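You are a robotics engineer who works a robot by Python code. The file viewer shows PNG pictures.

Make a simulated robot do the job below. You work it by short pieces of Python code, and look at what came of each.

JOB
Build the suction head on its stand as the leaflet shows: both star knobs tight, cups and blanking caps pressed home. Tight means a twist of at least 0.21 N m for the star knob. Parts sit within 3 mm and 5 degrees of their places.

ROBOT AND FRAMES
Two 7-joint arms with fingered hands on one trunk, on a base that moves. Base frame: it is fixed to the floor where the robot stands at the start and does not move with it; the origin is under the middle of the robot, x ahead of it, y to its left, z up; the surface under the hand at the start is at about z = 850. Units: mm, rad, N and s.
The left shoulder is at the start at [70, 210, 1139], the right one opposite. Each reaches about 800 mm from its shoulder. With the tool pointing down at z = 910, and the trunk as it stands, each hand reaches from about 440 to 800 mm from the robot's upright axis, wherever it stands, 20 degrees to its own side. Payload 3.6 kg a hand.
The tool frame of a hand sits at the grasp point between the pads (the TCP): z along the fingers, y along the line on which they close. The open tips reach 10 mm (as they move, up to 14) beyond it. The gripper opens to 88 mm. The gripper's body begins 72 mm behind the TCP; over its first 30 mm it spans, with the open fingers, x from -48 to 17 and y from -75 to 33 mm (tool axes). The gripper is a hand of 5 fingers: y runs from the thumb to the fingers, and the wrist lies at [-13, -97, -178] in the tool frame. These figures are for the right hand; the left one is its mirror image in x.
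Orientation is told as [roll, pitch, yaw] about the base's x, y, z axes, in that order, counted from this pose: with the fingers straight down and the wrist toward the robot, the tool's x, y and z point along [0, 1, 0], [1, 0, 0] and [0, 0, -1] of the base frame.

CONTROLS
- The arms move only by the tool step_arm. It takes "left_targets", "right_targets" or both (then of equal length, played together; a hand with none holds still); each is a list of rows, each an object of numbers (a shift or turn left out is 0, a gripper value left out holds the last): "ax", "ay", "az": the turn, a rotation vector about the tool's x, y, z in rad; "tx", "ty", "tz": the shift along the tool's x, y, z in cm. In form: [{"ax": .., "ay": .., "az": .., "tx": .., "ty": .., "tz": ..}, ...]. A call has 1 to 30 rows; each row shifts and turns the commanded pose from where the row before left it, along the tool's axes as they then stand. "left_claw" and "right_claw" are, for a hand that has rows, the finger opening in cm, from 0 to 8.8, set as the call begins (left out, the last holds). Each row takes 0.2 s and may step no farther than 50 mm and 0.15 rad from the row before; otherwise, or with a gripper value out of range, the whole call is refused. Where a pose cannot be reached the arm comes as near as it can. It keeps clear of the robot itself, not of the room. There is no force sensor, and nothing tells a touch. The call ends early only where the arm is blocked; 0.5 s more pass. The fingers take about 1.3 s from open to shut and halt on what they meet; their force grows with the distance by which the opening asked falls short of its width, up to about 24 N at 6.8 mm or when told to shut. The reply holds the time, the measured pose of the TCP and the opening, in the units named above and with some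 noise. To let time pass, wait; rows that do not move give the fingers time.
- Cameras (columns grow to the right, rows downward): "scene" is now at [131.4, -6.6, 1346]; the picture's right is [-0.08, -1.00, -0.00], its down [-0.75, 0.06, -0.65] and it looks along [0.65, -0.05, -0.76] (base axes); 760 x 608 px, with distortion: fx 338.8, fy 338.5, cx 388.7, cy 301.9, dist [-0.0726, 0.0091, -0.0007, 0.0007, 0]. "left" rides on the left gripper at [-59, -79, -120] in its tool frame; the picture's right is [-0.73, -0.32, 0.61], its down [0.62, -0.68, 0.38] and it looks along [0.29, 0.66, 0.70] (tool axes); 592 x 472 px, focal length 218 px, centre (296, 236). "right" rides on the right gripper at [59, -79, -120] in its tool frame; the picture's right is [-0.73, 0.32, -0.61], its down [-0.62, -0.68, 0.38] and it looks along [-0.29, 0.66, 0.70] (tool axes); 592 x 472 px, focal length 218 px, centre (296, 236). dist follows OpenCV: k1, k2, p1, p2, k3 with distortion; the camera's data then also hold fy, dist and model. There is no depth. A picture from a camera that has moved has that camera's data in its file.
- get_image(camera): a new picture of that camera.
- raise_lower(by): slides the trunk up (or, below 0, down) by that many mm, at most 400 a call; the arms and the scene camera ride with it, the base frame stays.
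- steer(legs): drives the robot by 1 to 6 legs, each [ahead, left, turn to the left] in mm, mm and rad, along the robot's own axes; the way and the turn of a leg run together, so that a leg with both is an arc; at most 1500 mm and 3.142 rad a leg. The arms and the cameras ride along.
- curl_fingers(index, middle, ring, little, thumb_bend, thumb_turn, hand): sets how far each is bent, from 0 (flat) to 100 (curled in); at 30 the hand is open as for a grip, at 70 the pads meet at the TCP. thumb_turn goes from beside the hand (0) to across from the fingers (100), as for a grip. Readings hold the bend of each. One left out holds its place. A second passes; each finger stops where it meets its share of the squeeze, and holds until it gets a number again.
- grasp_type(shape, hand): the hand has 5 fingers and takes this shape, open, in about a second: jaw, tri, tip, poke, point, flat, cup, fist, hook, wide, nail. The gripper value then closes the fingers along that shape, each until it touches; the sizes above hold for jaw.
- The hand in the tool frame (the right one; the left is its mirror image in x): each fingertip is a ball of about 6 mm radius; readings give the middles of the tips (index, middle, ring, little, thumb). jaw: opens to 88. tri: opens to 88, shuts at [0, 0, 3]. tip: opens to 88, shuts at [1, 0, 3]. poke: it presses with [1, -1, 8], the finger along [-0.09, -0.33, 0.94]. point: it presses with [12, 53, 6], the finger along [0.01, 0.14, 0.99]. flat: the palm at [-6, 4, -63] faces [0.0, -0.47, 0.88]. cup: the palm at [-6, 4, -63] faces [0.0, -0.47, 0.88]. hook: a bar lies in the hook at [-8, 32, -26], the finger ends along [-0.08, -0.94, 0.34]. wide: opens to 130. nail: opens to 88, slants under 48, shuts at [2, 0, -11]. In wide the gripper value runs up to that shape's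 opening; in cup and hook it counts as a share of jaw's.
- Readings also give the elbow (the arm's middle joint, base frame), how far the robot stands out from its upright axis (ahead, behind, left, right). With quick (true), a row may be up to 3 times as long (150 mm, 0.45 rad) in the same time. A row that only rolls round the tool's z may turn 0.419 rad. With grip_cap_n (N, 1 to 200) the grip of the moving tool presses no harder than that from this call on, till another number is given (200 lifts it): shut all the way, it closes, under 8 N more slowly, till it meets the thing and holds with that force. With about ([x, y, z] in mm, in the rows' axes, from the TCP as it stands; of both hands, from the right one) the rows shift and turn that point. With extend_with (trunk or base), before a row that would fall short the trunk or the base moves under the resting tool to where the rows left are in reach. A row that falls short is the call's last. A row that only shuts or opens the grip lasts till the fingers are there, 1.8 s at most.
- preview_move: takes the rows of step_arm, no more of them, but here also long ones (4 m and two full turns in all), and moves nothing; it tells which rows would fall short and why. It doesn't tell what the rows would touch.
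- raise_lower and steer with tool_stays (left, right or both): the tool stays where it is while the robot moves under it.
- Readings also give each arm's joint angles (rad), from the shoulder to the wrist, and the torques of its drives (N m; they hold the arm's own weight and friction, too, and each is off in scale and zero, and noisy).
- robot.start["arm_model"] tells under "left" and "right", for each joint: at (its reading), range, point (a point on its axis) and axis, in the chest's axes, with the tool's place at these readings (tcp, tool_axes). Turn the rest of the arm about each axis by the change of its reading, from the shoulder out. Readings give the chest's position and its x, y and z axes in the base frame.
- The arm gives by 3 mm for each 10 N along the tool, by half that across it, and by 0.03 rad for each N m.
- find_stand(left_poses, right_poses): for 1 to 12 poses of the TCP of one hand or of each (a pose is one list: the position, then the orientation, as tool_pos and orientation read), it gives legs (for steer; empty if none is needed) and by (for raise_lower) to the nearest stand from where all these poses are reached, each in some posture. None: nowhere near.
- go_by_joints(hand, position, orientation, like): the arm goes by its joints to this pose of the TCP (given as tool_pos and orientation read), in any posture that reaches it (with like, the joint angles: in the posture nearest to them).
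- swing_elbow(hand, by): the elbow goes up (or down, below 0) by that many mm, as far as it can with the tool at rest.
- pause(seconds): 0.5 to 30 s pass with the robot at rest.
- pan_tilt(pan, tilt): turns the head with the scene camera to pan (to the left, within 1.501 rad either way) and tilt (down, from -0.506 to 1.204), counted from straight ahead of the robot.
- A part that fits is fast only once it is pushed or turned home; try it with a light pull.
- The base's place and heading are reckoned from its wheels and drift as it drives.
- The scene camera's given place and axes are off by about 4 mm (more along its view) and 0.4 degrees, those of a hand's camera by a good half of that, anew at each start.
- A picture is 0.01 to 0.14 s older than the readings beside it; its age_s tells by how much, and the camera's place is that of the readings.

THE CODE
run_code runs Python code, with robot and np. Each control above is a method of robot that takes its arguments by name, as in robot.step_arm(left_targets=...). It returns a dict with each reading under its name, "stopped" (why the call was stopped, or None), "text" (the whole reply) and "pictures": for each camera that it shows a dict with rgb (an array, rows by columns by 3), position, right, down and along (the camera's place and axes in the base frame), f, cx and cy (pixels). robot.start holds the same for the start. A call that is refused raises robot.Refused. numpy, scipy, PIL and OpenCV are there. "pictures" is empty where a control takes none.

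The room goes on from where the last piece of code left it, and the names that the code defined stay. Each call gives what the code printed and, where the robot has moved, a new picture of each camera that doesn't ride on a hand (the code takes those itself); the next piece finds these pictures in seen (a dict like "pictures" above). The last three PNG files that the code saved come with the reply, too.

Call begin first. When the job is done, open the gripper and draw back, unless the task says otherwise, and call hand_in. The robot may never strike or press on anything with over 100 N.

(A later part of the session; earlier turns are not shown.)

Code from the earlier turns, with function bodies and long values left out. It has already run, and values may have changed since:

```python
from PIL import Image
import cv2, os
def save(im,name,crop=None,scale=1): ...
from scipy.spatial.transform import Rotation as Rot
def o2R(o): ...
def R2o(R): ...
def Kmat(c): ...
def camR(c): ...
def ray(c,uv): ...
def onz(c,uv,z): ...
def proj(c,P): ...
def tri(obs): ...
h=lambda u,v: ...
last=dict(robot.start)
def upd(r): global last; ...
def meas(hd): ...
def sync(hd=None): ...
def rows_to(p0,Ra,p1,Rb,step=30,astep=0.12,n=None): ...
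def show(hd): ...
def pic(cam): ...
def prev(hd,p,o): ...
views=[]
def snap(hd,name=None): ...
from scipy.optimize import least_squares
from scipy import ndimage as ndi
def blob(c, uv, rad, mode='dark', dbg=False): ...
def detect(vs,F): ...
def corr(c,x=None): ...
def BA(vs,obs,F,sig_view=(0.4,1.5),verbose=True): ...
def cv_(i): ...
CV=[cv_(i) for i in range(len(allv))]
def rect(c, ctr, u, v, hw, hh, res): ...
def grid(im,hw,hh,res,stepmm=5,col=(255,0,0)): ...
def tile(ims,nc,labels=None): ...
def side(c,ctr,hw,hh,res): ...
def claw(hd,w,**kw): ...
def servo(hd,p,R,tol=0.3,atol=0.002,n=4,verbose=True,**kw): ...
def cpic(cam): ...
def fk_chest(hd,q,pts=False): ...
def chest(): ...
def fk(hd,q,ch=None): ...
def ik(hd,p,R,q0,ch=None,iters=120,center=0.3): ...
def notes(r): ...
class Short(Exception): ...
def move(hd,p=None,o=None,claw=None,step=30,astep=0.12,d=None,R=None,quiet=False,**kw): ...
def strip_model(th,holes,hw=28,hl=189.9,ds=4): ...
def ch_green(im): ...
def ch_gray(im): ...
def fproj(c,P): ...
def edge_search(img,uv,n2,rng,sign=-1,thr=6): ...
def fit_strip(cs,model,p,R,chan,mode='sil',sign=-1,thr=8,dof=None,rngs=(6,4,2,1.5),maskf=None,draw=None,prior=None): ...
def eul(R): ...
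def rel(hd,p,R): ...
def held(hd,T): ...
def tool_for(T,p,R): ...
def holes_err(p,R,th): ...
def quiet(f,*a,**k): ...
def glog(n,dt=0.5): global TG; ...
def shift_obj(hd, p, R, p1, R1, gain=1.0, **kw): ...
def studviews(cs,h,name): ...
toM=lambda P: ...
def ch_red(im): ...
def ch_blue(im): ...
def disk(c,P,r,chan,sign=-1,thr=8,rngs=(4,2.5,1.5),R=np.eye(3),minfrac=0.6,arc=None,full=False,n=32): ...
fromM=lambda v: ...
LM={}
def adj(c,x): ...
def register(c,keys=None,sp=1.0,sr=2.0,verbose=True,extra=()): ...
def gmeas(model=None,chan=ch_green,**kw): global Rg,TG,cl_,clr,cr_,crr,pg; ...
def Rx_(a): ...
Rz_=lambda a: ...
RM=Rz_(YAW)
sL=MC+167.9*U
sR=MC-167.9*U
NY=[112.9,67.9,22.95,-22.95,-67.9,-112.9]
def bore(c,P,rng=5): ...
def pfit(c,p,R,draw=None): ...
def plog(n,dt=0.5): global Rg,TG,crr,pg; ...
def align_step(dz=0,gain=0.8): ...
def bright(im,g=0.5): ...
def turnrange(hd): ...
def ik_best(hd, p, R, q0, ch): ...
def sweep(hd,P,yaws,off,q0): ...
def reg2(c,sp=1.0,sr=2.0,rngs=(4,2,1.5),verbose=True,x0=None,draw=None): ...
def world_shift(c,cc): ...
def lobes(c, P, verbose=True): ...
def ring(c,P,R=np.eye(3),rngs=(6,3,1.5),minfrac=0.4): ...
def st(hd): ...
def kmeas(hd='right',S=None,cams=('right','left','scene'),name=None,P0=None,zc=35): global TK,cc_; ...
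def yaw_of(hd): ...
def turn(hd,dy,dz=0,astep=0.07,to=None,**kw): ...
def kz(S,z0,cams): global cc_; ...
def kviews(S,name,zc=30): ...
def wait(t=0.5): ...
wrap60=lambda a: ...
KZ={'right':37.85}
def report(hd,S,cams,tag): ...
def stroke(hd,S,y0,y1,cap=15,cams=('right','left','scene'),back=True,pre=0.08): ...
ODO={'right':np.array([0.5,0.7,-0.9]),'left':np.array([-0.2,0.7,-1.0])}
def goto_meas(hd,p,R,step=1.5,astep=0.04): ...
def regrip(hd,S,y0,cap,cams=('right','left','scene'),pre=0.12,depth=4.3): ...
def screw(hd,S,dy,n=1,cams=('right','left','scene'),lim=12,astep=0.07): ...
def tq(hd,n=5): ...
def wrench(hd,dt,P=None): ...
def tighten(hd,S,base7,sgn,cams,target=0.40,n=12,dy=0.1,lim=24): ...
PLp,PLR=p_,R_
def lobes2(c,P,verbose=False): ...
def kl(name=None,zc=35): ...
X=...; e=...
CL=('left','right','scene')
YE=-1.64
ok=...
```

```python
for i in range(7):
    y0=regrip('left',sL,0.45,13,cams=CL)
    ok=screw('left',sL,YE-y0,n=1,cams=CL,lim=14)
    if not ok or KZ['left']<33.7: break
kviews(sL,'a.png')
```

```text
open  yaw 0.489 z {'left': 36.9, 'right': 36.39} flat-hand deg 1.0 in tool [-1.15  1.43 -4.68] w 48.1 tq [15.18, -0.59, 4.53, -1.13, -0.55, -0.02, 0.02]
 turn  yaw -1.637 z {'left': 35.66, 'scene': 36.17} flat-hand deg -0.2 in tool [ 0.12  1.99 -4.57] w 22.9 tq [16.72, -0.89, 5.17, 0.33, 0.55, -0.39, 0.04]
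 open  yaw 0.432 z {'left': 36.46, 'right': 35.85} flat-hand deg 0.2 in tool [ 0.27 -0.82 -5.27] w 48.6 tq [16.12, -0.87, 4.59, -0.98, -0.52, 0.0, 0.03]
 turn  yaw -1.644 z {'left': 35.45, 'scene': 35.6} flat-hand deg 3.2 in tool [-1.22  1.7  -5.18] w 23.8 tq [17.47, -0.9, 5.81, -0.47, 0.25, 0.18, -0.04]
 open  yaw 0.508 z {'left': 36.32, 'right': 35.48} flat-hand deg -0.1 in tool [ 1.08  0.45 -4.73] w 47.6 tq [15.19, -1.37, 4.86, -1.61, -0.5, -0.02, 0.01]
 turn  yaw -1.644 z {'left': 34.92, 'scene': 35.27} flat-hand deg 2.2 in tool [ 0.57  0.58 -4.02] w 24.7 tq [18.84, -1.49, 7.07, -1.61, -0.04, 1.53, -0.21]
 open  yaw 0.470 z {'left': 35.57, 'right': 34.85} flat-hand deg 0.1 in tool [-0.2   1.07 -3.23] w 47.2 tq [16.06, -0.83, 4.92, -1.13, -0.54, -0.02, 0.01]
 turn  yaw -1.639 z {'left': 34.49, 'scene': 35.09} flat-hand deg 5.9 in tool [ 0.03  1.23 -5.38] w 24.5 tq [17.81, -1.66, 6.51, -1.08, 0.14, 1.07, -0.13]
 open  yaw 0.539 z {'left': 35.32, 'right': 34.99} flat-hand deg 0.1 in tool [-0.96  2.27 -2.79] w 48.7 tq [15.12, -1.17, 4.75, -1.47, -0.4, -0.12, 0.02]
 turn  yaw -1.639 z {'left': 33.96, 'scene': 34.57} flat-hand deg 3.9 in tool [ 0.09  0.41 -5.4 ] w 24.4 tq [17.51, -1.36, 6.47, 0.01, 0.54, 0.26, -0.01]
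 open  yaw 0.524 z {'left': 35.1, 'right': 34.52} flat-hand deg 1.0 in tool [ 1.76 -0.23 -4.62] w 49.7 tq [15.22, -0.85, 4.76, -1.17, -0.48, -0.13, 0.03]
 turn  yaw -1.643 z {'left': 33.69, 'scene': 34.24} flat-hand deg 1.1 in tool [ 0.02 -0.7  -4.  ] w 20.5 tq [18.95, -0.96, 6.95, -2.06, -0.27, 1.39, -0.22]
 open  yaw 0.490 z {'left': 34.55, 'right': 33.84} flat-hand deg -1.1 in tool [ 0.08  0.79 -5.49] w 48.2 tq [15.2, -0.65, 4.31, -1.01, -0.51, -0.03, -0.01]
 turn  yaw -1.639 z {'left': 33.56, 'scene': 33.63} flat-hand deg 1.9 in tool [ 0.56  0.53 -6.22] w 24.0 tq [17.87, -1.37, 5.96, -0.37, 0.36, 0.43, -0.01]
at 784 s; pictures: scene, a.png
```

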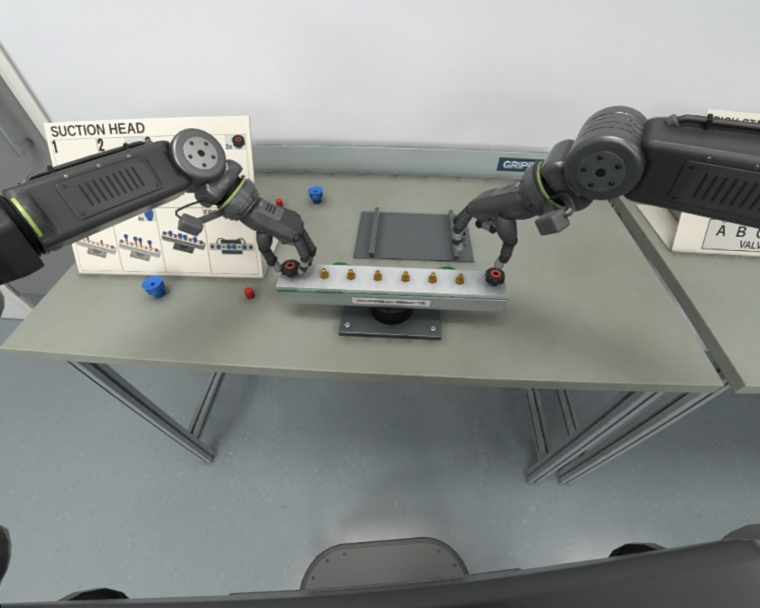

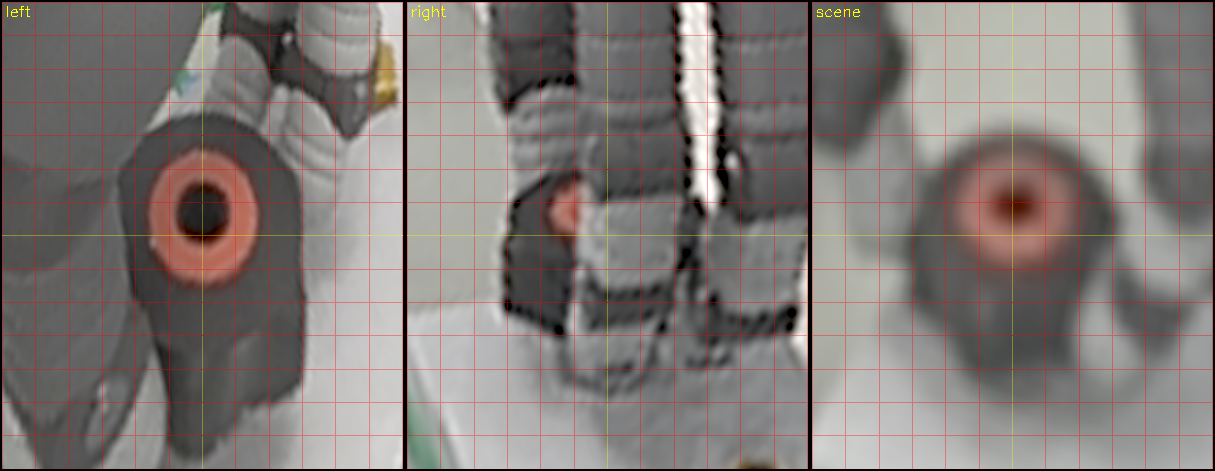

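```python
for i in range(3):
    y0=regrip('left',sL,0.45,20,cams=CL)
    ok=screw('left',sL,YE-y0,n=4,cams=CL,lim=10,astep=0.05)
    if not ok: break
kviews(sL,'a.png')
```

```text
open  yaw 0.494 z {'left': 34.12, 'right': 33.44} flat-hand deg -1.3 in tool [ 0.88  1.54 -4.21] w 47.6 tq [16.2, -0.6, 4.6, -1.05, -0.54, -0.01, 0.03]
 turn  yaw -0.040 z {'left': 33.74, 'right': 33.25} flat-hand deg -2.7 in tool [ 1.87  1.17 -4.41] w 21.7 tq [15.72, -0.68, 4.99, -0.9, -0.42, -0.13, 0.01]
 turn  yaw -0.573 z {'right': 32.59} flat-hand deg 0.8 in tool [ 0.8  -0.97 -3.05] w 21.0 tq [15.8, -1.03, 5.71, -1.86, -0.62, 0.3, -0.1]
 turn  yaw -1.105 z {'left': 33.38, 'right': 32.97, 'scene': 33.21} flat-hand deg -3.7 in tool [ 1.1   0.26 -4.14] w 20.3 tq [17.58, -1.66, 6.27, -1.75, -0.21, 0.84, -0.08]
 turn  yaw -1.639 z {'left': 33.1, 'scene': 33.12} flat-hand deg -8.1 in tool [ 1.56 -0.34 -4.64] w 19.4 tq [18.47, -1.27, 6.89, -0.92, 0.13, 0.82, -0.12]
 open  yaw 0.259 z {'left': 33.86, 'right': 32.72} flat-hand deg 2.2 in tool [ 0.41  0.56 -6.33] w 48.6 tq [15.09, -0.94, 4.82, -1.21, -0.47, 0.07, 0.01]
 turn  yaw -0.210 z {'left': 33.47, 'right': 32.73} flat-hand deg 3.0 in tool [ 0.03 -0.46 -5.69] w 24.2 tq [15.36, -1.25, 5.36, -1.42, -0.47, 0.09, -0.05]
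 turn  yaw -0.687 z {'left': 33.36, 'right': 32.42} flat-hand deg 3.4 in tool [-0.98  1.15 -6.68] w 22.0 tq [14.92, -2.48, 5.68, -0.61, 0.07, 0.21, -0.03]
 turn  yaw -1.160 z {'left': 33.25, 'right': 32.58, 'scene': 33.24} flat-hand deg 4.5 in tool [ 0.51  0.7  -6.64] w 22.0 tq [16.61, -1.12, 6.12, -1.0, -0.06, 0.2, -0.12]
 turn  yaw -1.634 z {'left': 32.65, 'scene': 33.28} flat-hand deg 7.6 in tool [ 1.2   1.84 -6.78] w 21.7 tq [18.54, -0.34, 5.5, -0.61, -0.1, 0.04, -0.15]
 open  yaw 0.606 z {'left': 34.03, 'right': 33.43} flat-hand deg 0.3 in tool [-0.24  0.43 -4.41] w 48.5 tq [15.73, -0.93, 4.44, -1.48, -0.41, -0.17, 0.06]
 turn  yaw 0.053 z {'left': 33.25, 'right': 32.85} flat-hand deg 16.0 in tool [-0.47  0.52 -3.42] w 21.8 tq [14.01, -1.14, 4.52, -0.78, -0.58, 0.03, -0.22]
at 842 s; pictures: scene, a.png
```

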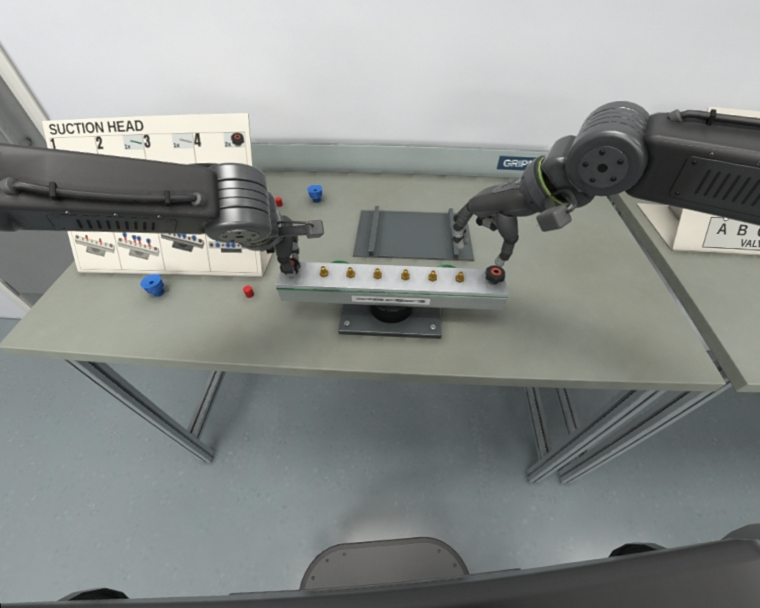

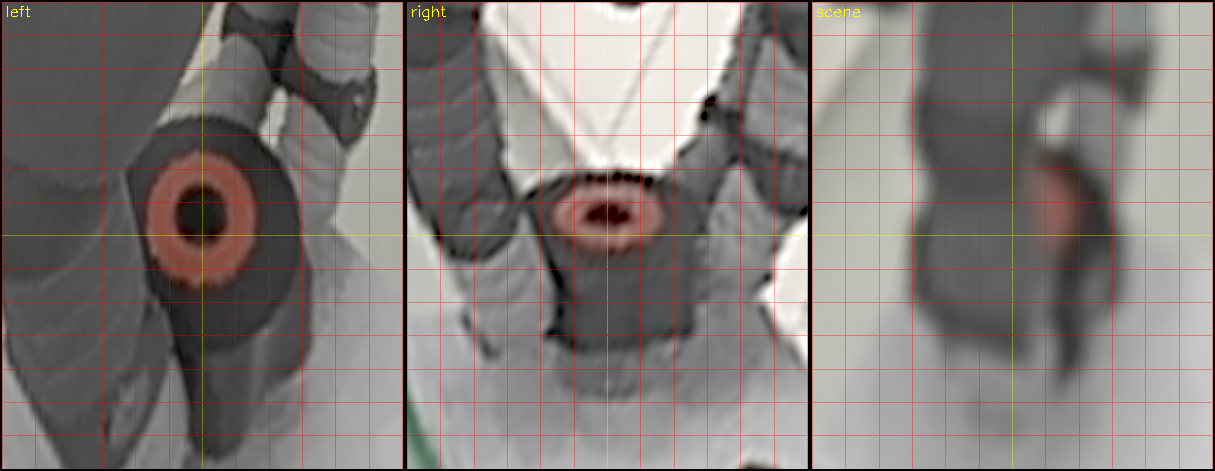

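```python
y0=regrip('left',sL,0.1,200,cams=CL); T=tq('left',3); print(y0,T.mean(0))
tighten('left',sL,0.02,-1,('left','right'),target=0.39)
T1=tq('left',3); claw('left',48); T0=tq('left',4); report('left',sL,('left','right'),' open ')
print(T1.mean(0),T0.mean(0),sep='\n'); print(wrench('left',T1.mean(0)-T0.mean(0)))
kviews(sL,'a.png')
```

```text
open  yaw 0.298 z {'left': 33.5, 'right': 32.87} flat-hand deg 0.9 in tool [ 1.6   0.82 -7.97] w 47.1 tq [14.76, -1.67, 5.23, -1.17, -0.46, -0.04, 0.05]
0.296705972839036 [15.91 -1.24  5.09 -1.11 -0.58 -0.06  0.04]
yaw 0.200 lag 8.5 knob deg 20.0 twist -0.03 [15.46 -1.6   5.07 -1.06 -0.53 -0.05  0.04] w 21.9 [ 1.29  1.28 -6.76]
yaw 0.100 lag 12.3 knob deg 18.0 twist 0.09 [16.12 -2.13  5.76 -1.16 -0.79  0.3  -0.06] w 20.4 [ 0.64  0.91 -7.07]
yaw 0.010 lag 16.4 knob deg 17.0 twist 0.24 [16.12 -1.6   5.46 -1.53 -0.97  0.06 -0.17] w 20.6 [ 1.18 -0.54 -8.16]
yaw -0.094 lag 14.4 knob deg 9.0 twist 0.41 [16.36 -0.32  4.88 -1.93 -1.08 -0.24 -0.3 ] w 21.3 [ 1.71 -0.6  -5.86]
 open  yaw -0.102 z {'left': 33.66, 'right': 32.75} flat-hand deg 12.8 in tool [-0.27  0.34 -6.91] w 47.5 tq [15.09, -1.95, 5.09, -0.9, -0.42, 0.19, 0.03]
[16.27 -0.6   4.96 -2.03 -1.02 -0.25 -0.29]
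[15.13 -1.84  5.12 -0.77 -0.41  0.18  0.03]
(array([ 1.77,  3.46,  1.77, -0.  , -0.  , -0.31]), array([1.09, 0.8 , 0.93, 0.13, 0.14, 0.08]))
at 865 s; pictures: scene, a.png
```

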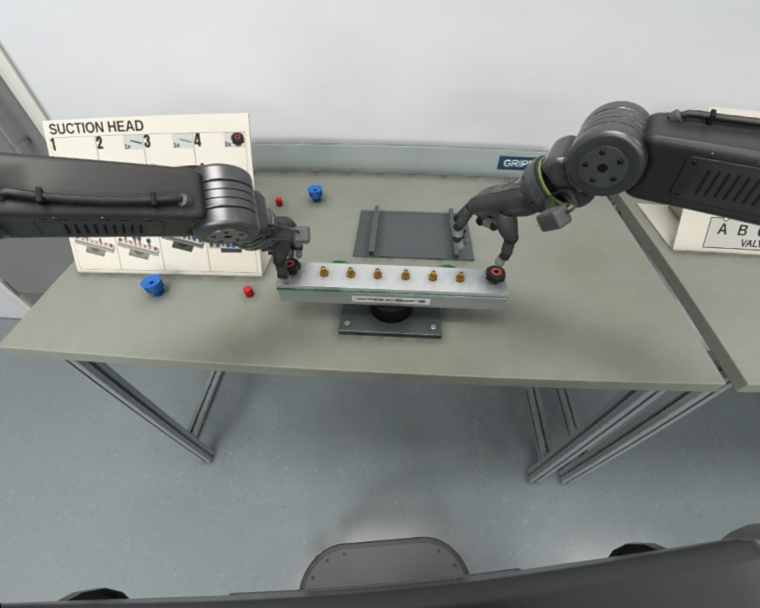

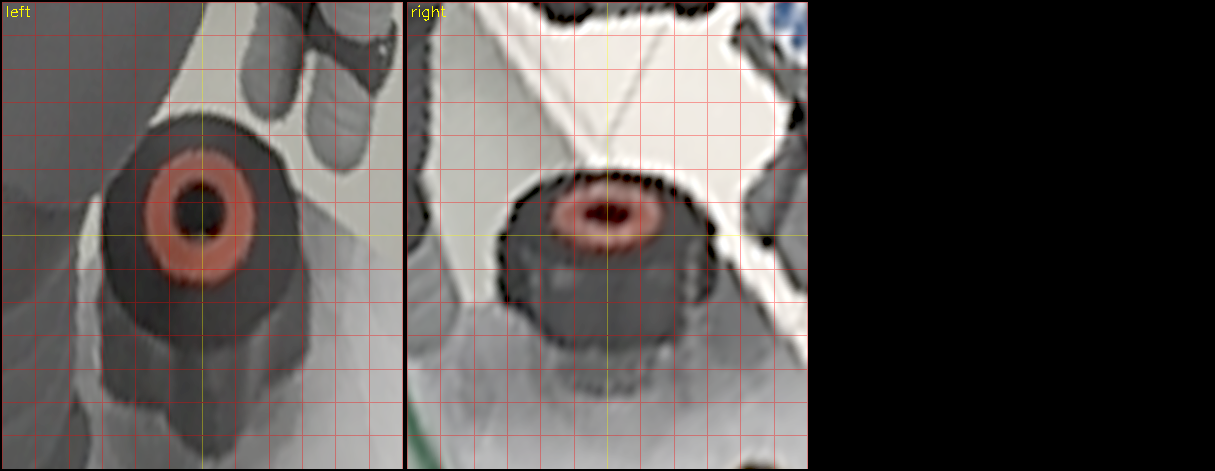

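```python
y0=regrip('left',sL,0.1,200,cams=CL,depth=4.0); print(y0)
tighten('left',sL,0.02,-1,('left','right'),target=0.50,n=7)
T1=tq('left',3); claw('left',48); T0=tq('left',4); report('left',sL,('left','right'),' open ')
print(T1.mean(0),T0.mean(0),sep='\n'); print(wrench('left',T1.mean(0)-T0.mean(0)))
move('left',d=[0,0,60],step=6); sync('left')
```

```text
open  yaw 0.138 z {'left': 33.38, 'right': 32.77} flat-hand deg 1.1 in tool [-0.63  1.87 -2.88] w 47.5 tq [15.62, -1.87, 5.44, -1.08, -0.45, 0.0, 0.0]
0.13962634015954636
yaw 0.038 lag 6.8 knob deg 9.0 twist 0.07 [14.02 -1.62  4.2  -0.94 -0.36 -0.09 -0.04] w 21.7 [ 0.67  0.27 -5.15]
yaw -0.054 lag 12.1 knob deg 9.0 twist 0.26 [14.48 -1.86  4.34 -1.12 -0.55 -0.03 -0.18] w 21.6 [ 0.86  0.68 -5.42]
yaw -0.152 lag 14.7 knob deg 6.0 twist 0.36 [14.41 -1.52  4.13 -1.2  -0.73 -0.1  -0.27] w 21.0 [ 1.87  1.4  -3.86]
yaw -0.249 lag 14.3 knob deg 0.0 twist 0.41 [14.54 -1.42  4.27 -1.44 -0.73 -0.07 -0.3 ] w 21.0 [ 1.57  0.24 -5.25]
yaw -0.349 lag 15.0 knob deg -5.0 twist 0.43 [14.45 -1.44  4.39 -1.24 -0.68  0.06 -0.33] w 20.7 [ 2.39 -0.78 -5.42]
yaw -0.446 lag 14.6 knob deg -11.0 twist 0.51 [14.76 -1.22  4.69 -1.48 -0.77  0.02 -0.39] w 20.6 [ 0.12  1.02 -3.89]
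 open  yaw -0.460 z {'left': 33.09, 'right': 32.72} flat-hand deg 14.4 in tool [-1.12  0.38 -4.35] w 47.5 tq [14.84, -2.12, 5.51, -0.66, -0.21, 0.35, 0.03]
[15.4  -0.74  4.7  -2.21 -0.93 -0.11 -0.31]
[14.91 -2.12  5.47 -0.68 -0.24  0.34  0.04]
(array([ 2.9 ,  3.7 , -0.19, -0.01, -0.02, -0.28]), array([1.12, 0.83, 0.92, 0.13, 0.14, 0.09]))
left pos [ 498.7   51.8 1016.5] ori [-0.002, 0.0, -0.46] w 47.5 err [0.68 1.63 3.94] [ 7.  2. 14.]
at 891 s; pictures: scene
```

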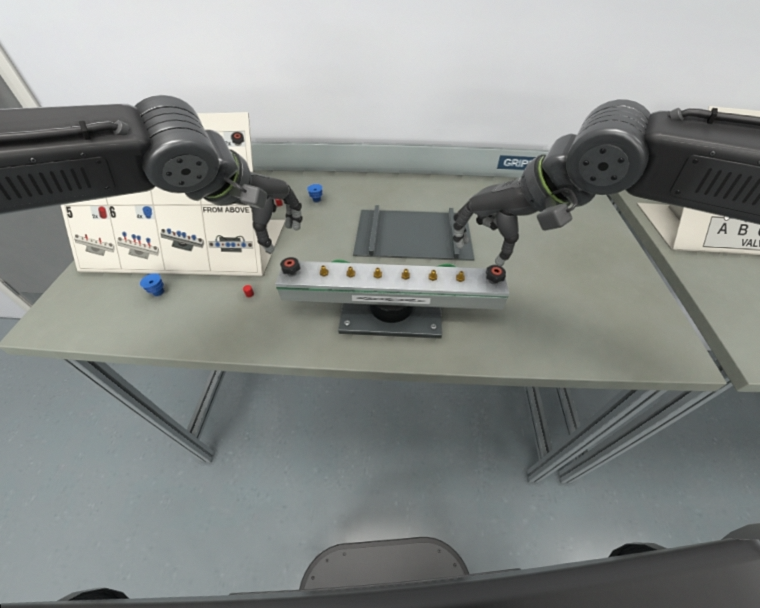

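```python
LM['kLs']=[sL+[0,0,33.0],8.05,ch_red,-1,15]
move('left',[440,30,1030],[0,0,-0.9],step=15,astep=0.08)
sync('right'); move('right',[sR[0],sR[1],1020],[0,0,0.35],step=12,astep=0.06); st('right')
move('right',d=[0,0,-35],step=5)
ODO['right']=np.array([0,1.0,0.]); KZ['right']=33.2
c=reg2(cpic('right'),sp=1.5); ph=lobes2(c,sR+[0,0,33.2],True); y0=0.3+wrap60(ph+np.pi/6-0.3); print(y0)
goto_meas('right',sR+ODO['right']+[0,0,33.2+20],o2R([0,0,y0]),step=3)
goto_meas('right',sR+ODO['right']+[0,0,33.2-4.3],o2R([0,0,y0]),step=3)
report('right',sR,('right','left'),' open ')
claw('right',0,grip_cap_n=200); wait(); print(tq('right',2).mean(0))
tighten('right',sR,-0.05,1,('right','left'),target=0.30,n=6,dy=0.06)
```

```text
left pos [ 438.4   29.4 1030.2] ori [0.006, -0.002, -0.9] w 47.5 err [-1.6 -0.6  0.2] [ 2. -6.  0.]
right pos [ 452.9 -283.1 1020.9] ori [0.001, -0.005, 0.345] w 48.2 err [-1.15 -0.39  0.9 ] [ 3. -4. -5.]
  q [2.208, 1.066, -2.114, 2.065, 1.431, -0.929, 0.712] chest z 1134.3 turn [1.745, -1.571]
right pos [ 452.3 -283.3  986.3] ori [0.0, -0.004, 0.345] w 48.2 err [-1.75 -0.59  1.3 ] [ 1. -4. -5.]
 reg right edges 170 0.09 ['sFL', 'sFR', 'kRs', 'n1', 'n2', 'n3', 'n4', 'n5'] [0.2 0.2 0.2 0.2 0.4 0.2 0.1 0.4] [ 0.21 -0.26  1.81  1.    1.82  0.09]
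 lobes2 -14.0 cost 0.19 51
0.2792526803190927
 open  yaw 0.281 z {'right': 33.06, 'left': 32.98} flat-hand deg 0.9 in tool [ 0.78 -0.24 -2.39] w 48.2 tq [10.49, -1.8, 6.16, -0.83, -0.31, 0.38, -0.05]
[11.07 -2.1   6.22 -1.54 -0.37  0.16 -0.07]
yaw 0.224 lag 1.2 knob deg 14.0 twist -0.01 [11.45 -1.65  6.29 -2.13 -0.58  0.01 -0.06] w 21.2 [ 1.02  0.96 -0.42]
yaw 0.164 lag 4.6 knob deg 14.0 twist 0.06 [11.25 -1.23  5.78 -1.76 -0.43 -0.27 -0.01] w 21.0 [-2.02  0.17 -1.71]
yaw 0.104 lag 8.0 knob deg 14.0 twist 0.10 [10.25 -1.29  5.01 -1.5  -0.24 -0.26  0.03] w 20.8 [-1.95  0.8  -1.55]
yaw 0.051 lag 12.1 knob deg 15.0 twist 0.36 [10.16 -2.37  5.66 -0.66  0.01  0.47  0.23] w 20.0 [ 0.61 -0.06 -2.6 ]
at 910 s; pictures: scene
```

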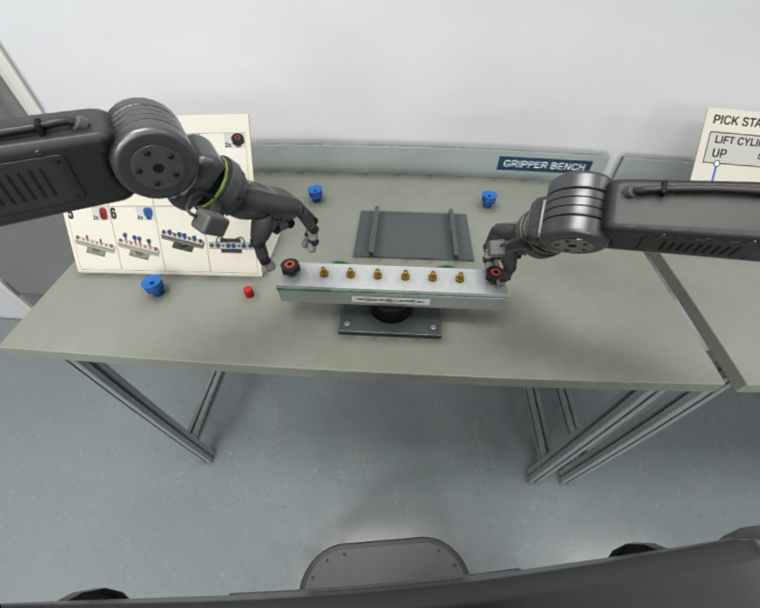

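```python
claw('right',48); wait(); move('right',d=[0,0,65],step=6); sync('right')
def multi(P,r,chan,sign,thr,vs,rngs=(5,2.5,1.5),minfrac=0.6,name=''):
    P=np.array(P,float)
    for it in range(2):
        o=[]
        for c in vs:
            d=disk(c,P,r,chan,sign,thr,rngs=rngs if it==0 else (2,1.5),full=True,minfrac=minfrac)
            if d is not None: o.append((c,d[0],d[2]))
        if len(o)<2: print(name,'seen',len(o)); return P
        X,e=tri([x[:2] for x in o]); o=[x for x,ee in zip(o,e) if ee<max(1.0,np.median(e)*2)]
        P,e=tri([x[:2] for x in o])
    print(name,P,toM(P),'r',np.median([x[2] for x in o]).round(2),e); return P
capB=multi([534,156,872],8,ch_red,-1,10,CV,name='capB')
capA=multi([843,137,872],8,ch_red,-1,10,CV,name='capA')
cupA=multi(LM['cA'][0]+[0,0,3],19,ch_blue,-1,8,CV,name='cupA')
cupB=multi(LM['cB'][0]+[0,0,3],19,ch_blue,-1,8,CV,name='cupB')
X,e=tri([(CV[2],h(772,542)),(CV[3],h(416,801)),(CV[16],h(402,86))]); print(X,e)
cupC=multi(X+[0,0,3],19,ch_blue,-1,8,CV,name='cupC')
X,e=tri([(CV[15],h(381,65)),(CV[9],h(323,893)),(CV[16],h(653,270)),(CV[1],h(137,47))]); print(X,e)
cupD=multi(X+[0,0,3],19,ch_blue,-1,8,CV,name='cupD')
for nm,o in (('top right',[(CV[16],h(822,113)),(CV[3],h(249,312)),(CV[0],h(552,342))]),('bottom right',[(CV[16],h(439,291)),(CV[12],h(568,681)),(CV[2],h(1121,485))]),
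  ('base back right',[(CV[15],h(367,231)),(CV[16],h(609,363)),(CV[17],h(294,141)),(CV[9],h(477,758))]),('strut foot',[(CV[15],h(306,138)),(CV[16],h(595,301)),(CV[17],h(176,45)),(CV[9],h(441,873))])):
    X,e=tri(o); print(nm,X,toM(X),e)
print('strut top',[toM(tri([(CV[15],h(37,76)),(CV[16],h(510,260))])[0])])
```

```text
right pos [ 452.8 -282.  1022.6] ori [-0.002, 0.003, 0.038] w 48.4 err [-1.74 -0.66  0.7 ] [-1.  4. -3.]
capB [535.92 155.72 869.13] [ 24.13 277.46 -59.27] r 8.28 [0.2, 0.3, 0.3, 0.4, 0.1, 0.6, 0.2]
capA [845.38 139.93 869.18] [333.01 302.07 -59.22] r 8.31 [0.1, 0.0, 0.1, 0.2, 0.1, 0.2, 0.1, 0.2, 0.0, 0.1, 0.2, 0.1]
cupA [855.9   45.27 886.64] [355.76 209.58 -41.76] r 19.15 [0.1, 0.0, 0.0, 0.1, 0.1, 0.4, 0.3, 0.1, 0.1, 0.1, 0.2, 0.1, 0.1]
cupB [ 799.35 -387.39  886.83] [ 355.99 -226.76  -41.57] r 19.15 [0.0, 0.2, 0.1, 0.1, 0.1, 0.1, 0.1, 0.1, 0.1, 0.3, 0.1, 0.1]
[555.06 344.65 882.15] [0.1, 0.1, 0.0]
cupC [554.87 344.07 886.62] [ 18.4  466.67 -41.78] r 19.26 [0.2, 0.3, 0.6, 0.3, 0.3]
[854.59 252.63 891.76] [1.8, 1.7, 0.9, 0.2]
cupD [865.03 264.15 886.25] [336.33 427.79 -42.15] r 19.06 [0.1, 0.3, 0.2, 0.1, 0.1, 0.0, 0.1]
top right [ 729.06  118.81 1115.09] [220.42 265.99 186.69] [0.7, 0.4, 0.5]
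bottom right [582.99 137.5  854.71] [ 73.16 265.51 -73.69] [0.3, 0.3, 0.3]
base back right [773.84 117.49 851.51] [264.99 270.51 -76.89] [0.4, 0.3, 0.5, 0.4]
strut foot [768.67 197.04 857.34] [249.52 348.71 -71.06] [0.8, 0.6, 0.8, 1.0]
strut top [array([110.18, 269.33, -15.22])]
at 915 s; pictures: scene
```

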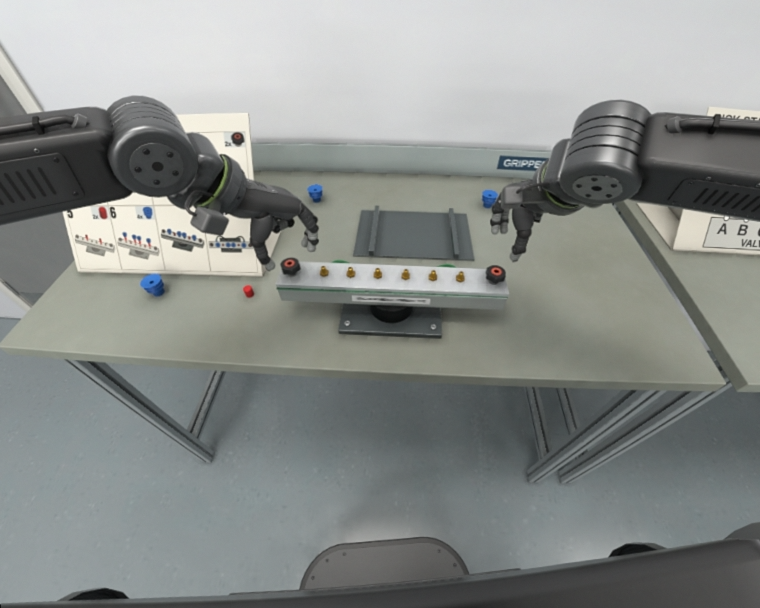

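```python
def captop(c,P,rngs=(6,3,1.5),minfrac=0.4,R=np.eye(3)): return disk(c,P,8.25,ch_red,-1,8,rngs=rngs,full=True,minfrac=minfrac,R=R)
move('right',[440,-260,1020],[0,0,0.75],step=15,astep=0.08)
sync('left'); claw('left',36)
move('left',[capB[0]-15,capB[1],1020],[0,0,-0.45],step=15,astep=0.08); st('left')
move('left',[capB[0],capB[1]+1,915],step=7); st('left'); wait()
c=cpic('left'); d=captop(c,capB); pt,Rt=meas('left'); print(d[1]-capB,d[2:],d[1]-pt)
save(c,'a.png',scale=2); print(last['left_fingertips'])
```

```text
right pos [ 439.8 -259.3 1020. ] ori [-0.001, -0.002, 0.755] w 48.4 err [-0.2  0.7  0. ] [ 1. -2.  5.]
left pos [ 521.4  156.  1018.3] ori [-0.003, 0.005, -0.455] w 35.1 err [ 0.48  0.28 -1.7 ] [-1.  6. -5.]
  q [2.086, 0.949, -2.07, 1.73, 1.662, -0.838, 0.318] chest z 1135.2 turn [1.222, -1.745]
left pos [535.6 156.5 913.1] ori [-0.003, 0.003, -0.455] w 35.1 err [-0.32 -0.22 -1.9 ] [-1.  4. -5.]
  q [1.895, 0.888, -2.176, 1.669, 1.506, -0.59, 0.391] chest z 1138.1 turn [1.396, -1.92]
[-0.8  -0.63  0.  ] (np.float64(8.428329700929488), np.float64(0.875)) [ -0.57  -1.61 -43.97]
[[-6.5, 24.1, 3.6], [7.9, 23.9, 3.1], [22.1, -6.5, -46.2], [31.0, -6.1, -51.5], [-0.1, -25.2, 2.6]]
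at 925 s; pictures: scene, a.png
```

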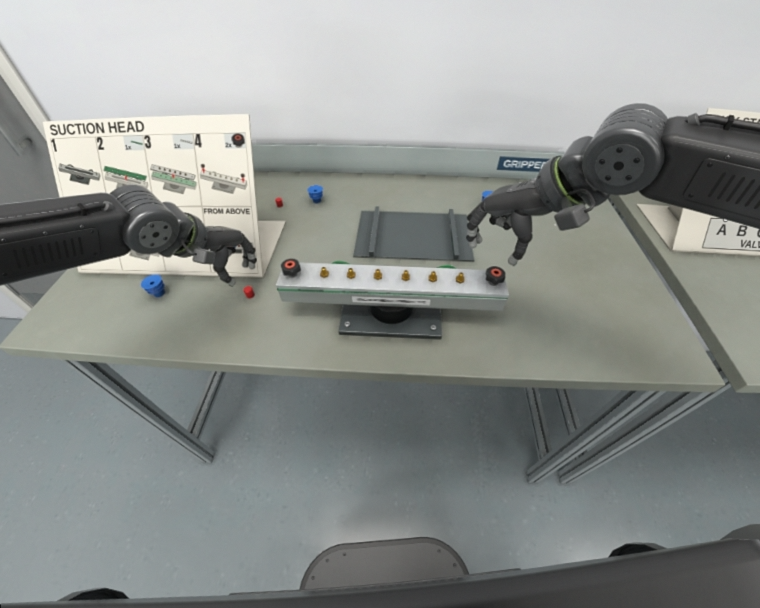

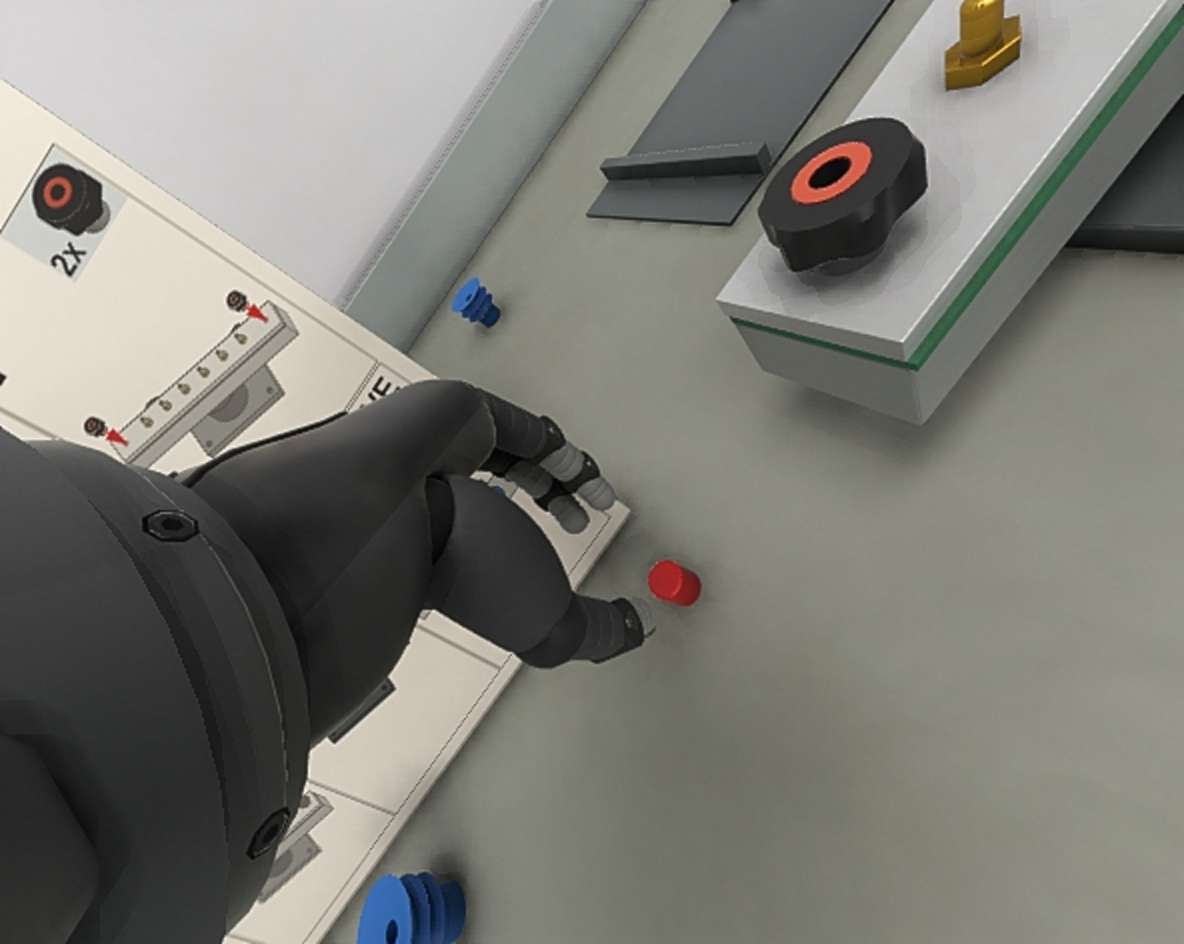

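```python
CT={}
for hd in ('left','right'):
    ps=[];Rs=[]
    for c in views:
        if c['cam']!=hd: continue
        cc=corr(c); pt=np.array(c['state'][hd+'_tool_pos']); Rt=o2R(c['state'][hd+'_orientation'])
        ps.append(Rt.T@(cc['position']-pt)); Rs.append(Rt.T@camR(cc))
    Rm=Rot.from_matrix(Rs).mean().as_matrix(); CT[hd]=(np.mean(ps,0),Rm)
    print(hd,np.mean(ps,0),np.std(ps,0),np.std([Rot.from_matrix(R@Rm.T).as_rotvec()*1000 for R in Rs],0),len(ps))
def toolof(c):
    p,Rm=CT[c['cam']]; Rt=camR(c)@Rm.T; return c['position']-Rt@p,Rt
c=cpic('left'); d=captop(c,capB); pt,Rt=toolof(c); e=d[1]-pt; print(e)
move('left',d=[e[0],e[1],e[2]+15],step=5)
c=cpic('left'); d=captop(c,capB); pt,Rt=toolof(c); e=d[1]-pt; print(e)
move('left',d=[e[0],e[1],e[2]-2.3],step=3)
c=cpic('left'); d=captop(c,capB); pt,Rt=toolof(c); print(d and (Rt.T@(d[1]-pt),d[2:]))
save(c,'a.png',(222,200,372,350),6)
```

```text
left [ -61.21  -79.57 -122.92] [0.64 0.59 0.8 ] [1.11 1.58 1.29] 7
right [  56.84  -77.64 -122.02] [0.51 0.52 0.8 ] [1.35 1.37 0.94] 10
[  0.36  -1.63 -43.46]
left pos [536.6 155.8 884.4] ori [-0.003, 0.005, -0.455] w 35.1 err [ 0.32  0.72 -2.14] [-1.  6. -5.]
[  0.44  -1.01 -16.5 ]
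left pos [536.6 154.8 865.8] ori [-0.003, 0.005, -0.455] w 35.1 err [-0.13  0.73 -1.94] [-1.  6. -5.]
(array([-0.17, -0.68, -3.96]), (np.float64(8.41395741835299), np.float64(0.90625)))
at 929 s; pictures: scene, a.png
```

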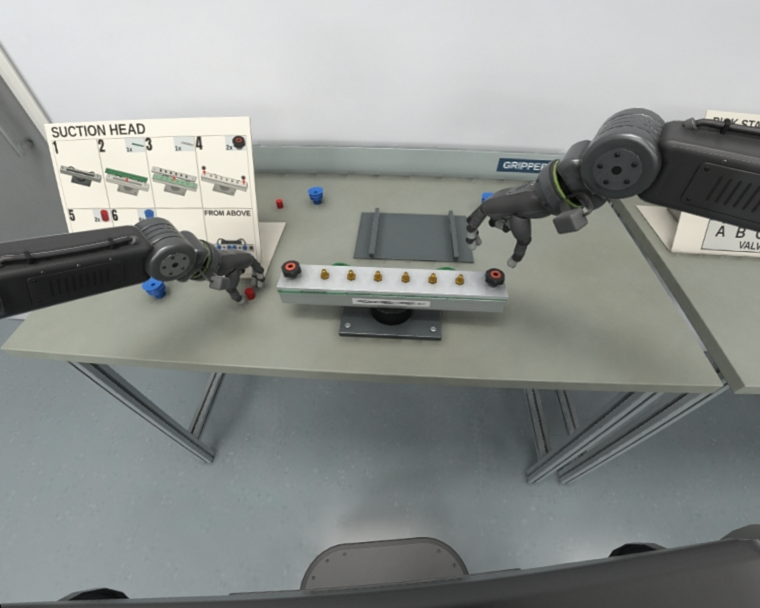

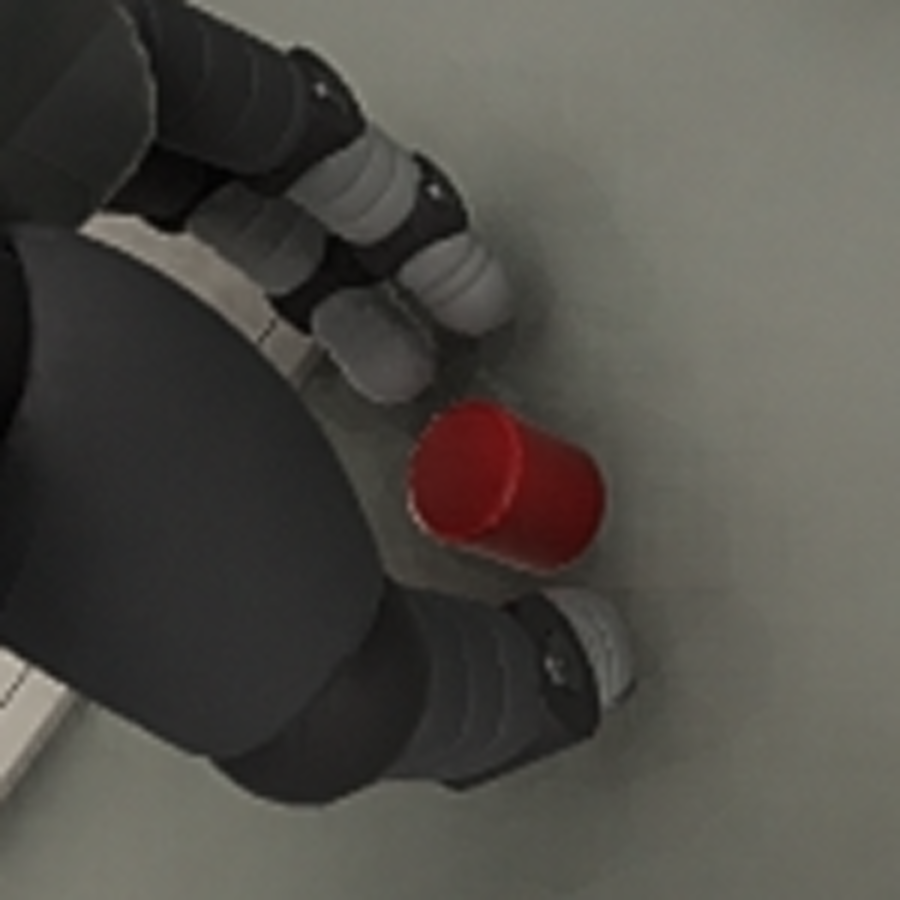

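```python
claw('left',0,grip_cap_n=6); wait(1.5); print(last['left_width'],last['left_fingertips'])
c=cpic('left'); i1=c['rgb'][215:335,237:357].copy()
claw('left',0,grip_cap_n=12); wait(1.0); print(last['left_width'],last['left_fingertips'])
move('left',d=[0,0,25],step=5); wait()
c=cpic('left'); pt,Rt=toolof(c); d=captop(c,pt+Rt@[0,0,-4]); print(d and (Rt.T@(d[1]-pt),d[2:]))
save(np.hstack([i1,c['rgb'][215:335,237:357]]),'a.png',scale=6)
```

```text
4.5 [[-8.9, 6.6, 4.6], [7.0, 10.4, 3.9], [21.3, -3.5, -55.2], [31.4, -5.7, -58.6], [-0.3, -13.5, 1.9]]
5.3 [[-8.9, 6.6, 4.6], [9.0, 10.5, 2.8], [21.3, -3.5, -55.2], [31.4, -5.7, -58.6], [-0.9, -10.9, 3.3]]
left pos [536.3 154.3 890.9] ori [-0.003, 0.005, -0.455] w 5.4 err [-0.43  0.23 -1.84] [-1.  6. -5.]
(array([ 1.85,  3.31, -4.01]), (np.float64(6.768944766241676), np.float64(0.5625)))
at 936 s; pictures: scene, a.png
```

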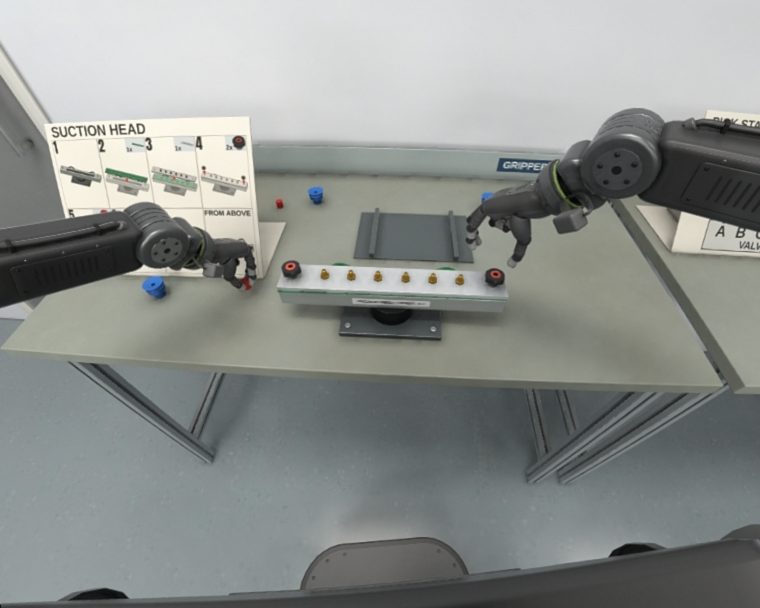

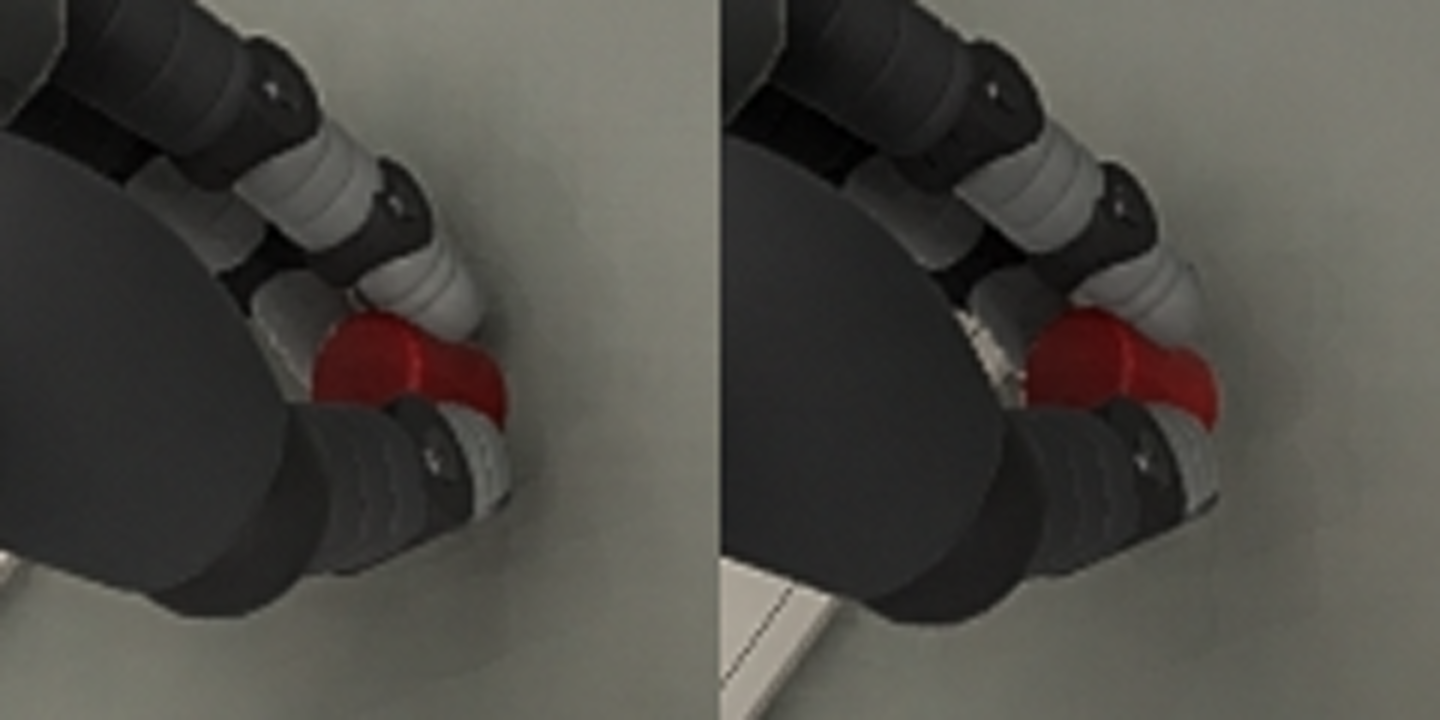

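```python
def revolve(profile,dz=1.0):
    # profile: list of (z, r), z measured up from the part's bottom
    out=[]
    for (z0,r0),(z1,r1) in zip(profile[:-1],profile[1:]):
        n=max(1,int(np.ceil(np.hypot(z1-z0,r1-r0)/dz)))
        for k in range(n): out.append((z0+(z1-z0)*k/n,r0+(r1-r0)*k/n))
    out.append(profile[-1]); return np.array(out)
CAP=revolve([(0,8.0),(17.3,8.0),(18,7.4)])
def sil_points(c,model,p,R,npts=70):
    a=np.arange(72)*2*np.pi/72
    Pm=np.stack([model[:,1,None]*np.cos(a),model[:,1,None]*np.sin(a),model[:,0,None]+0*a],2)
    uv=fproj(c,Pm.reshape(-1,3)@R.T+p).reshape(len(model),72,2)
    lo=uv.reshape(-1,2).min(0)-2; S=min(16,500/np.ptp(uv.reshape(-1,2),axis=0).max()); sz=((uv.reshape(-1,2).max(0)+2-lo)*S).astype(int)+1
    m=np.zeros((sz[1],sz[0]),np.uint8)
    for i in range(len(model)-1): cv2.fillConvexPoly(m,cv2.convexHull(((uv[i:i+2].reshape(-1,2)-lo)*S).round().astype(np.int32)),1)
    cont=max(cv2.findContours(m,cv2.RETR_EXTERNAL,cv2.CHAIN_APPROX_NONE)[0],key=len)[:,0,:].astype(float)
    sm=ndi.gaussian_filter1d(cont,len(cont)/120,axis=0,mode='wrap'); t=np.roll(sm,-1,0)-np.roll(sm,1,0); t/=np.linalg.norm(t,axis=1)[:,None]
    n=np.stack([t[:,1],-t[:,0]],1)
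    if ((cont-cont.mean(0))*n).sum()<0: n=-n
    idx=np.linspace(0,len(cont)-1,npts).astype(int); q=cont[idx]/S+lo; n=n[idx]
    U2=uv.reshape(-1,2); j=np.array([np.argmin(((U2-x)**2).sum(1)) for x in q])
    return Pm.reshape(-1,3)[j],U2[j],n
def fit_rev(cs,model,p,R,chan,rngs=(5,3,2,1.5,1.5),thr=7,tilt_sig=60,draw=None,verbose=True,fixz=False):
    p=np.array(p,float); R=R.copy(); R_init=R.copy(); imgs=[chan(c['rgb']) for c in cs]; hc=model[:,0].max()*0.6
    for rng in rngs:
        data=[]
        for c,img in zip(cs,imgs):
            uv0=fproj(c,p)[0]; H,W=img.shape
            if (p-c['position'])@c['along']<30 or not(0<uv0[0]<W and 0<uv0[1]<H): continue
            Pm,uv,n=sil_points(c,model,p,R); off,ok,b=edge_search(img,uv,n,rng,-1,thr)
            if ok.sum()>4: data.append((c,Pm[ok],(uv+off[:,None]*n)[ok],n[ok]))
        if not data: print('nothing seen'); return None,None
        def pose(x):
            R2=Rot.from_rotvec([x[3]/1000,x[4]/1000,0]).as_matrix()@R
            return p+x[:3]+R[:,2]*hc-R2[:,2]*hc,R2
        def raw(x):
            pp,RR=pose(x); return np.concatenate([((q-fproj(c,Pm@RR.T+pp))*n).sum(1) for c,Pm,q,n in data])
        x=np.zeros(5); sc=max(0.3,rng/5)
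        for k in range(4):
            r=raw(x); w=1/np.sqrt(1+(r/np.where(r<0,sc,sc*2.0))**2)**(2 if k else 1)
            f=lambda x:np.concatenate([raw(x)*w/0.3,(pose(x)[1][:2,2]-R_init[:2,2])*1000/tilt_sig*2,x[:3]*[0.05,0.05,50 if fixz else 0.05]])
            x=least_squares(f,x,x_scale=[1,1,1,50,50]).x
        r=raw(x); p,R=pose(x)
    if verbose: print('  rev n',[(d[0]['cam'],len(d[1])) for d in data],'inl',(np.abs(r)<0.4).mean().round(2))
    if draw:
        ims=[]
        for c,Pm,q,n in data:
            ctr=fproj(c,p+R[:,2]*hc*0.7)[0]; uvs=sil_points(c,model,p,R,200)[1]; hw=int(np.ptp(uvs,axis=0).max()*0.95)+3; k=440/(2*hw)
            M=np.array([[k,0,220-k*ctr[0]],[0,k,220-k*ctr[1]]]); im=cv2.warpAffine(c['rgb'],M,(440,440),flags=cv2.INTER_CUBIC)
            for a in uvs: cv2.circle(im,tuple((M@[a[0],a[1],1]).round().astype(int).tolist()),1,(255,255,0),-1)
            ims.append(im)
        Image.fromarray(tile(ims,3)).save(draw)
    return p,R
nip=lambda i:PLp+PLR@[0,NY[i],0]
N=nip(1)
move('left',d=[-10,0,120],step=10)
move('left',[N[0]-2,N[1]+1,1005],[0,0,-0.13],step=12,astep=0.06); st('left')
move('left',d=[0,0,-20],step=4)
move('right',[450,-250,1005],[0,0,0.9],step=15,astep=0.08); wait()
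def allcams(cams=('left','right','scene')): return {k:reg2(cpic(k),sp=1.5,verbose=False) for k in cams}
cc_=allcams(); pt,Rt=toolof(cc_['left'])
po,Ro=fit_rev(list(cc_.values()),CAP,pt+Rt@[0.3,2,14],np.eye(3),ch_red,draw='a.png'); print((po-N)@RM,Ro[:,2]@RM*1000,Rt.T@(po-pt))
save(cc_['right'],'b.png',scale=2)
```

```text
left pos [ 525.7  155.  1009.8] ori [-0.003, 0.003, -0.455] w 4.7 err [-1.03  0.93 -2.94] [-1.  4. -5.]
left pos [ 482.8  -47.5 1003.2] ori [0.0, -0.001, -0.131] w 5.3 err [-0.63  0.25 -1.8 ] [-0. -1. -1.]
  q [1.997, 0.436, -1.95, 1.859, 1.225, -1.11, 1.424] chest z 1142.3 turn [1.92, -1.396]
left pos [482.3 -47.3 984.2] ori [0.0, -0.001, -0.131] w 5.5 err [-1.13  0.45 -0.8 ] [-0. -1. -1.]
right pos [ 453.2 -250.5 1002.7] ori [-0.004, -0.006, 0.898] w 48.4 err [ 3.2 -0.5 -2.3] [ 2. -7. -2.]
  rev n [('left', 38), ('right', 46)] inl 0.71
[-2.48  3.57 31.98] [-10.27  29.33 999.52] [ 2.08  1.1  12.63]
at 946 s; pictures: scene, a.png, b.png
```

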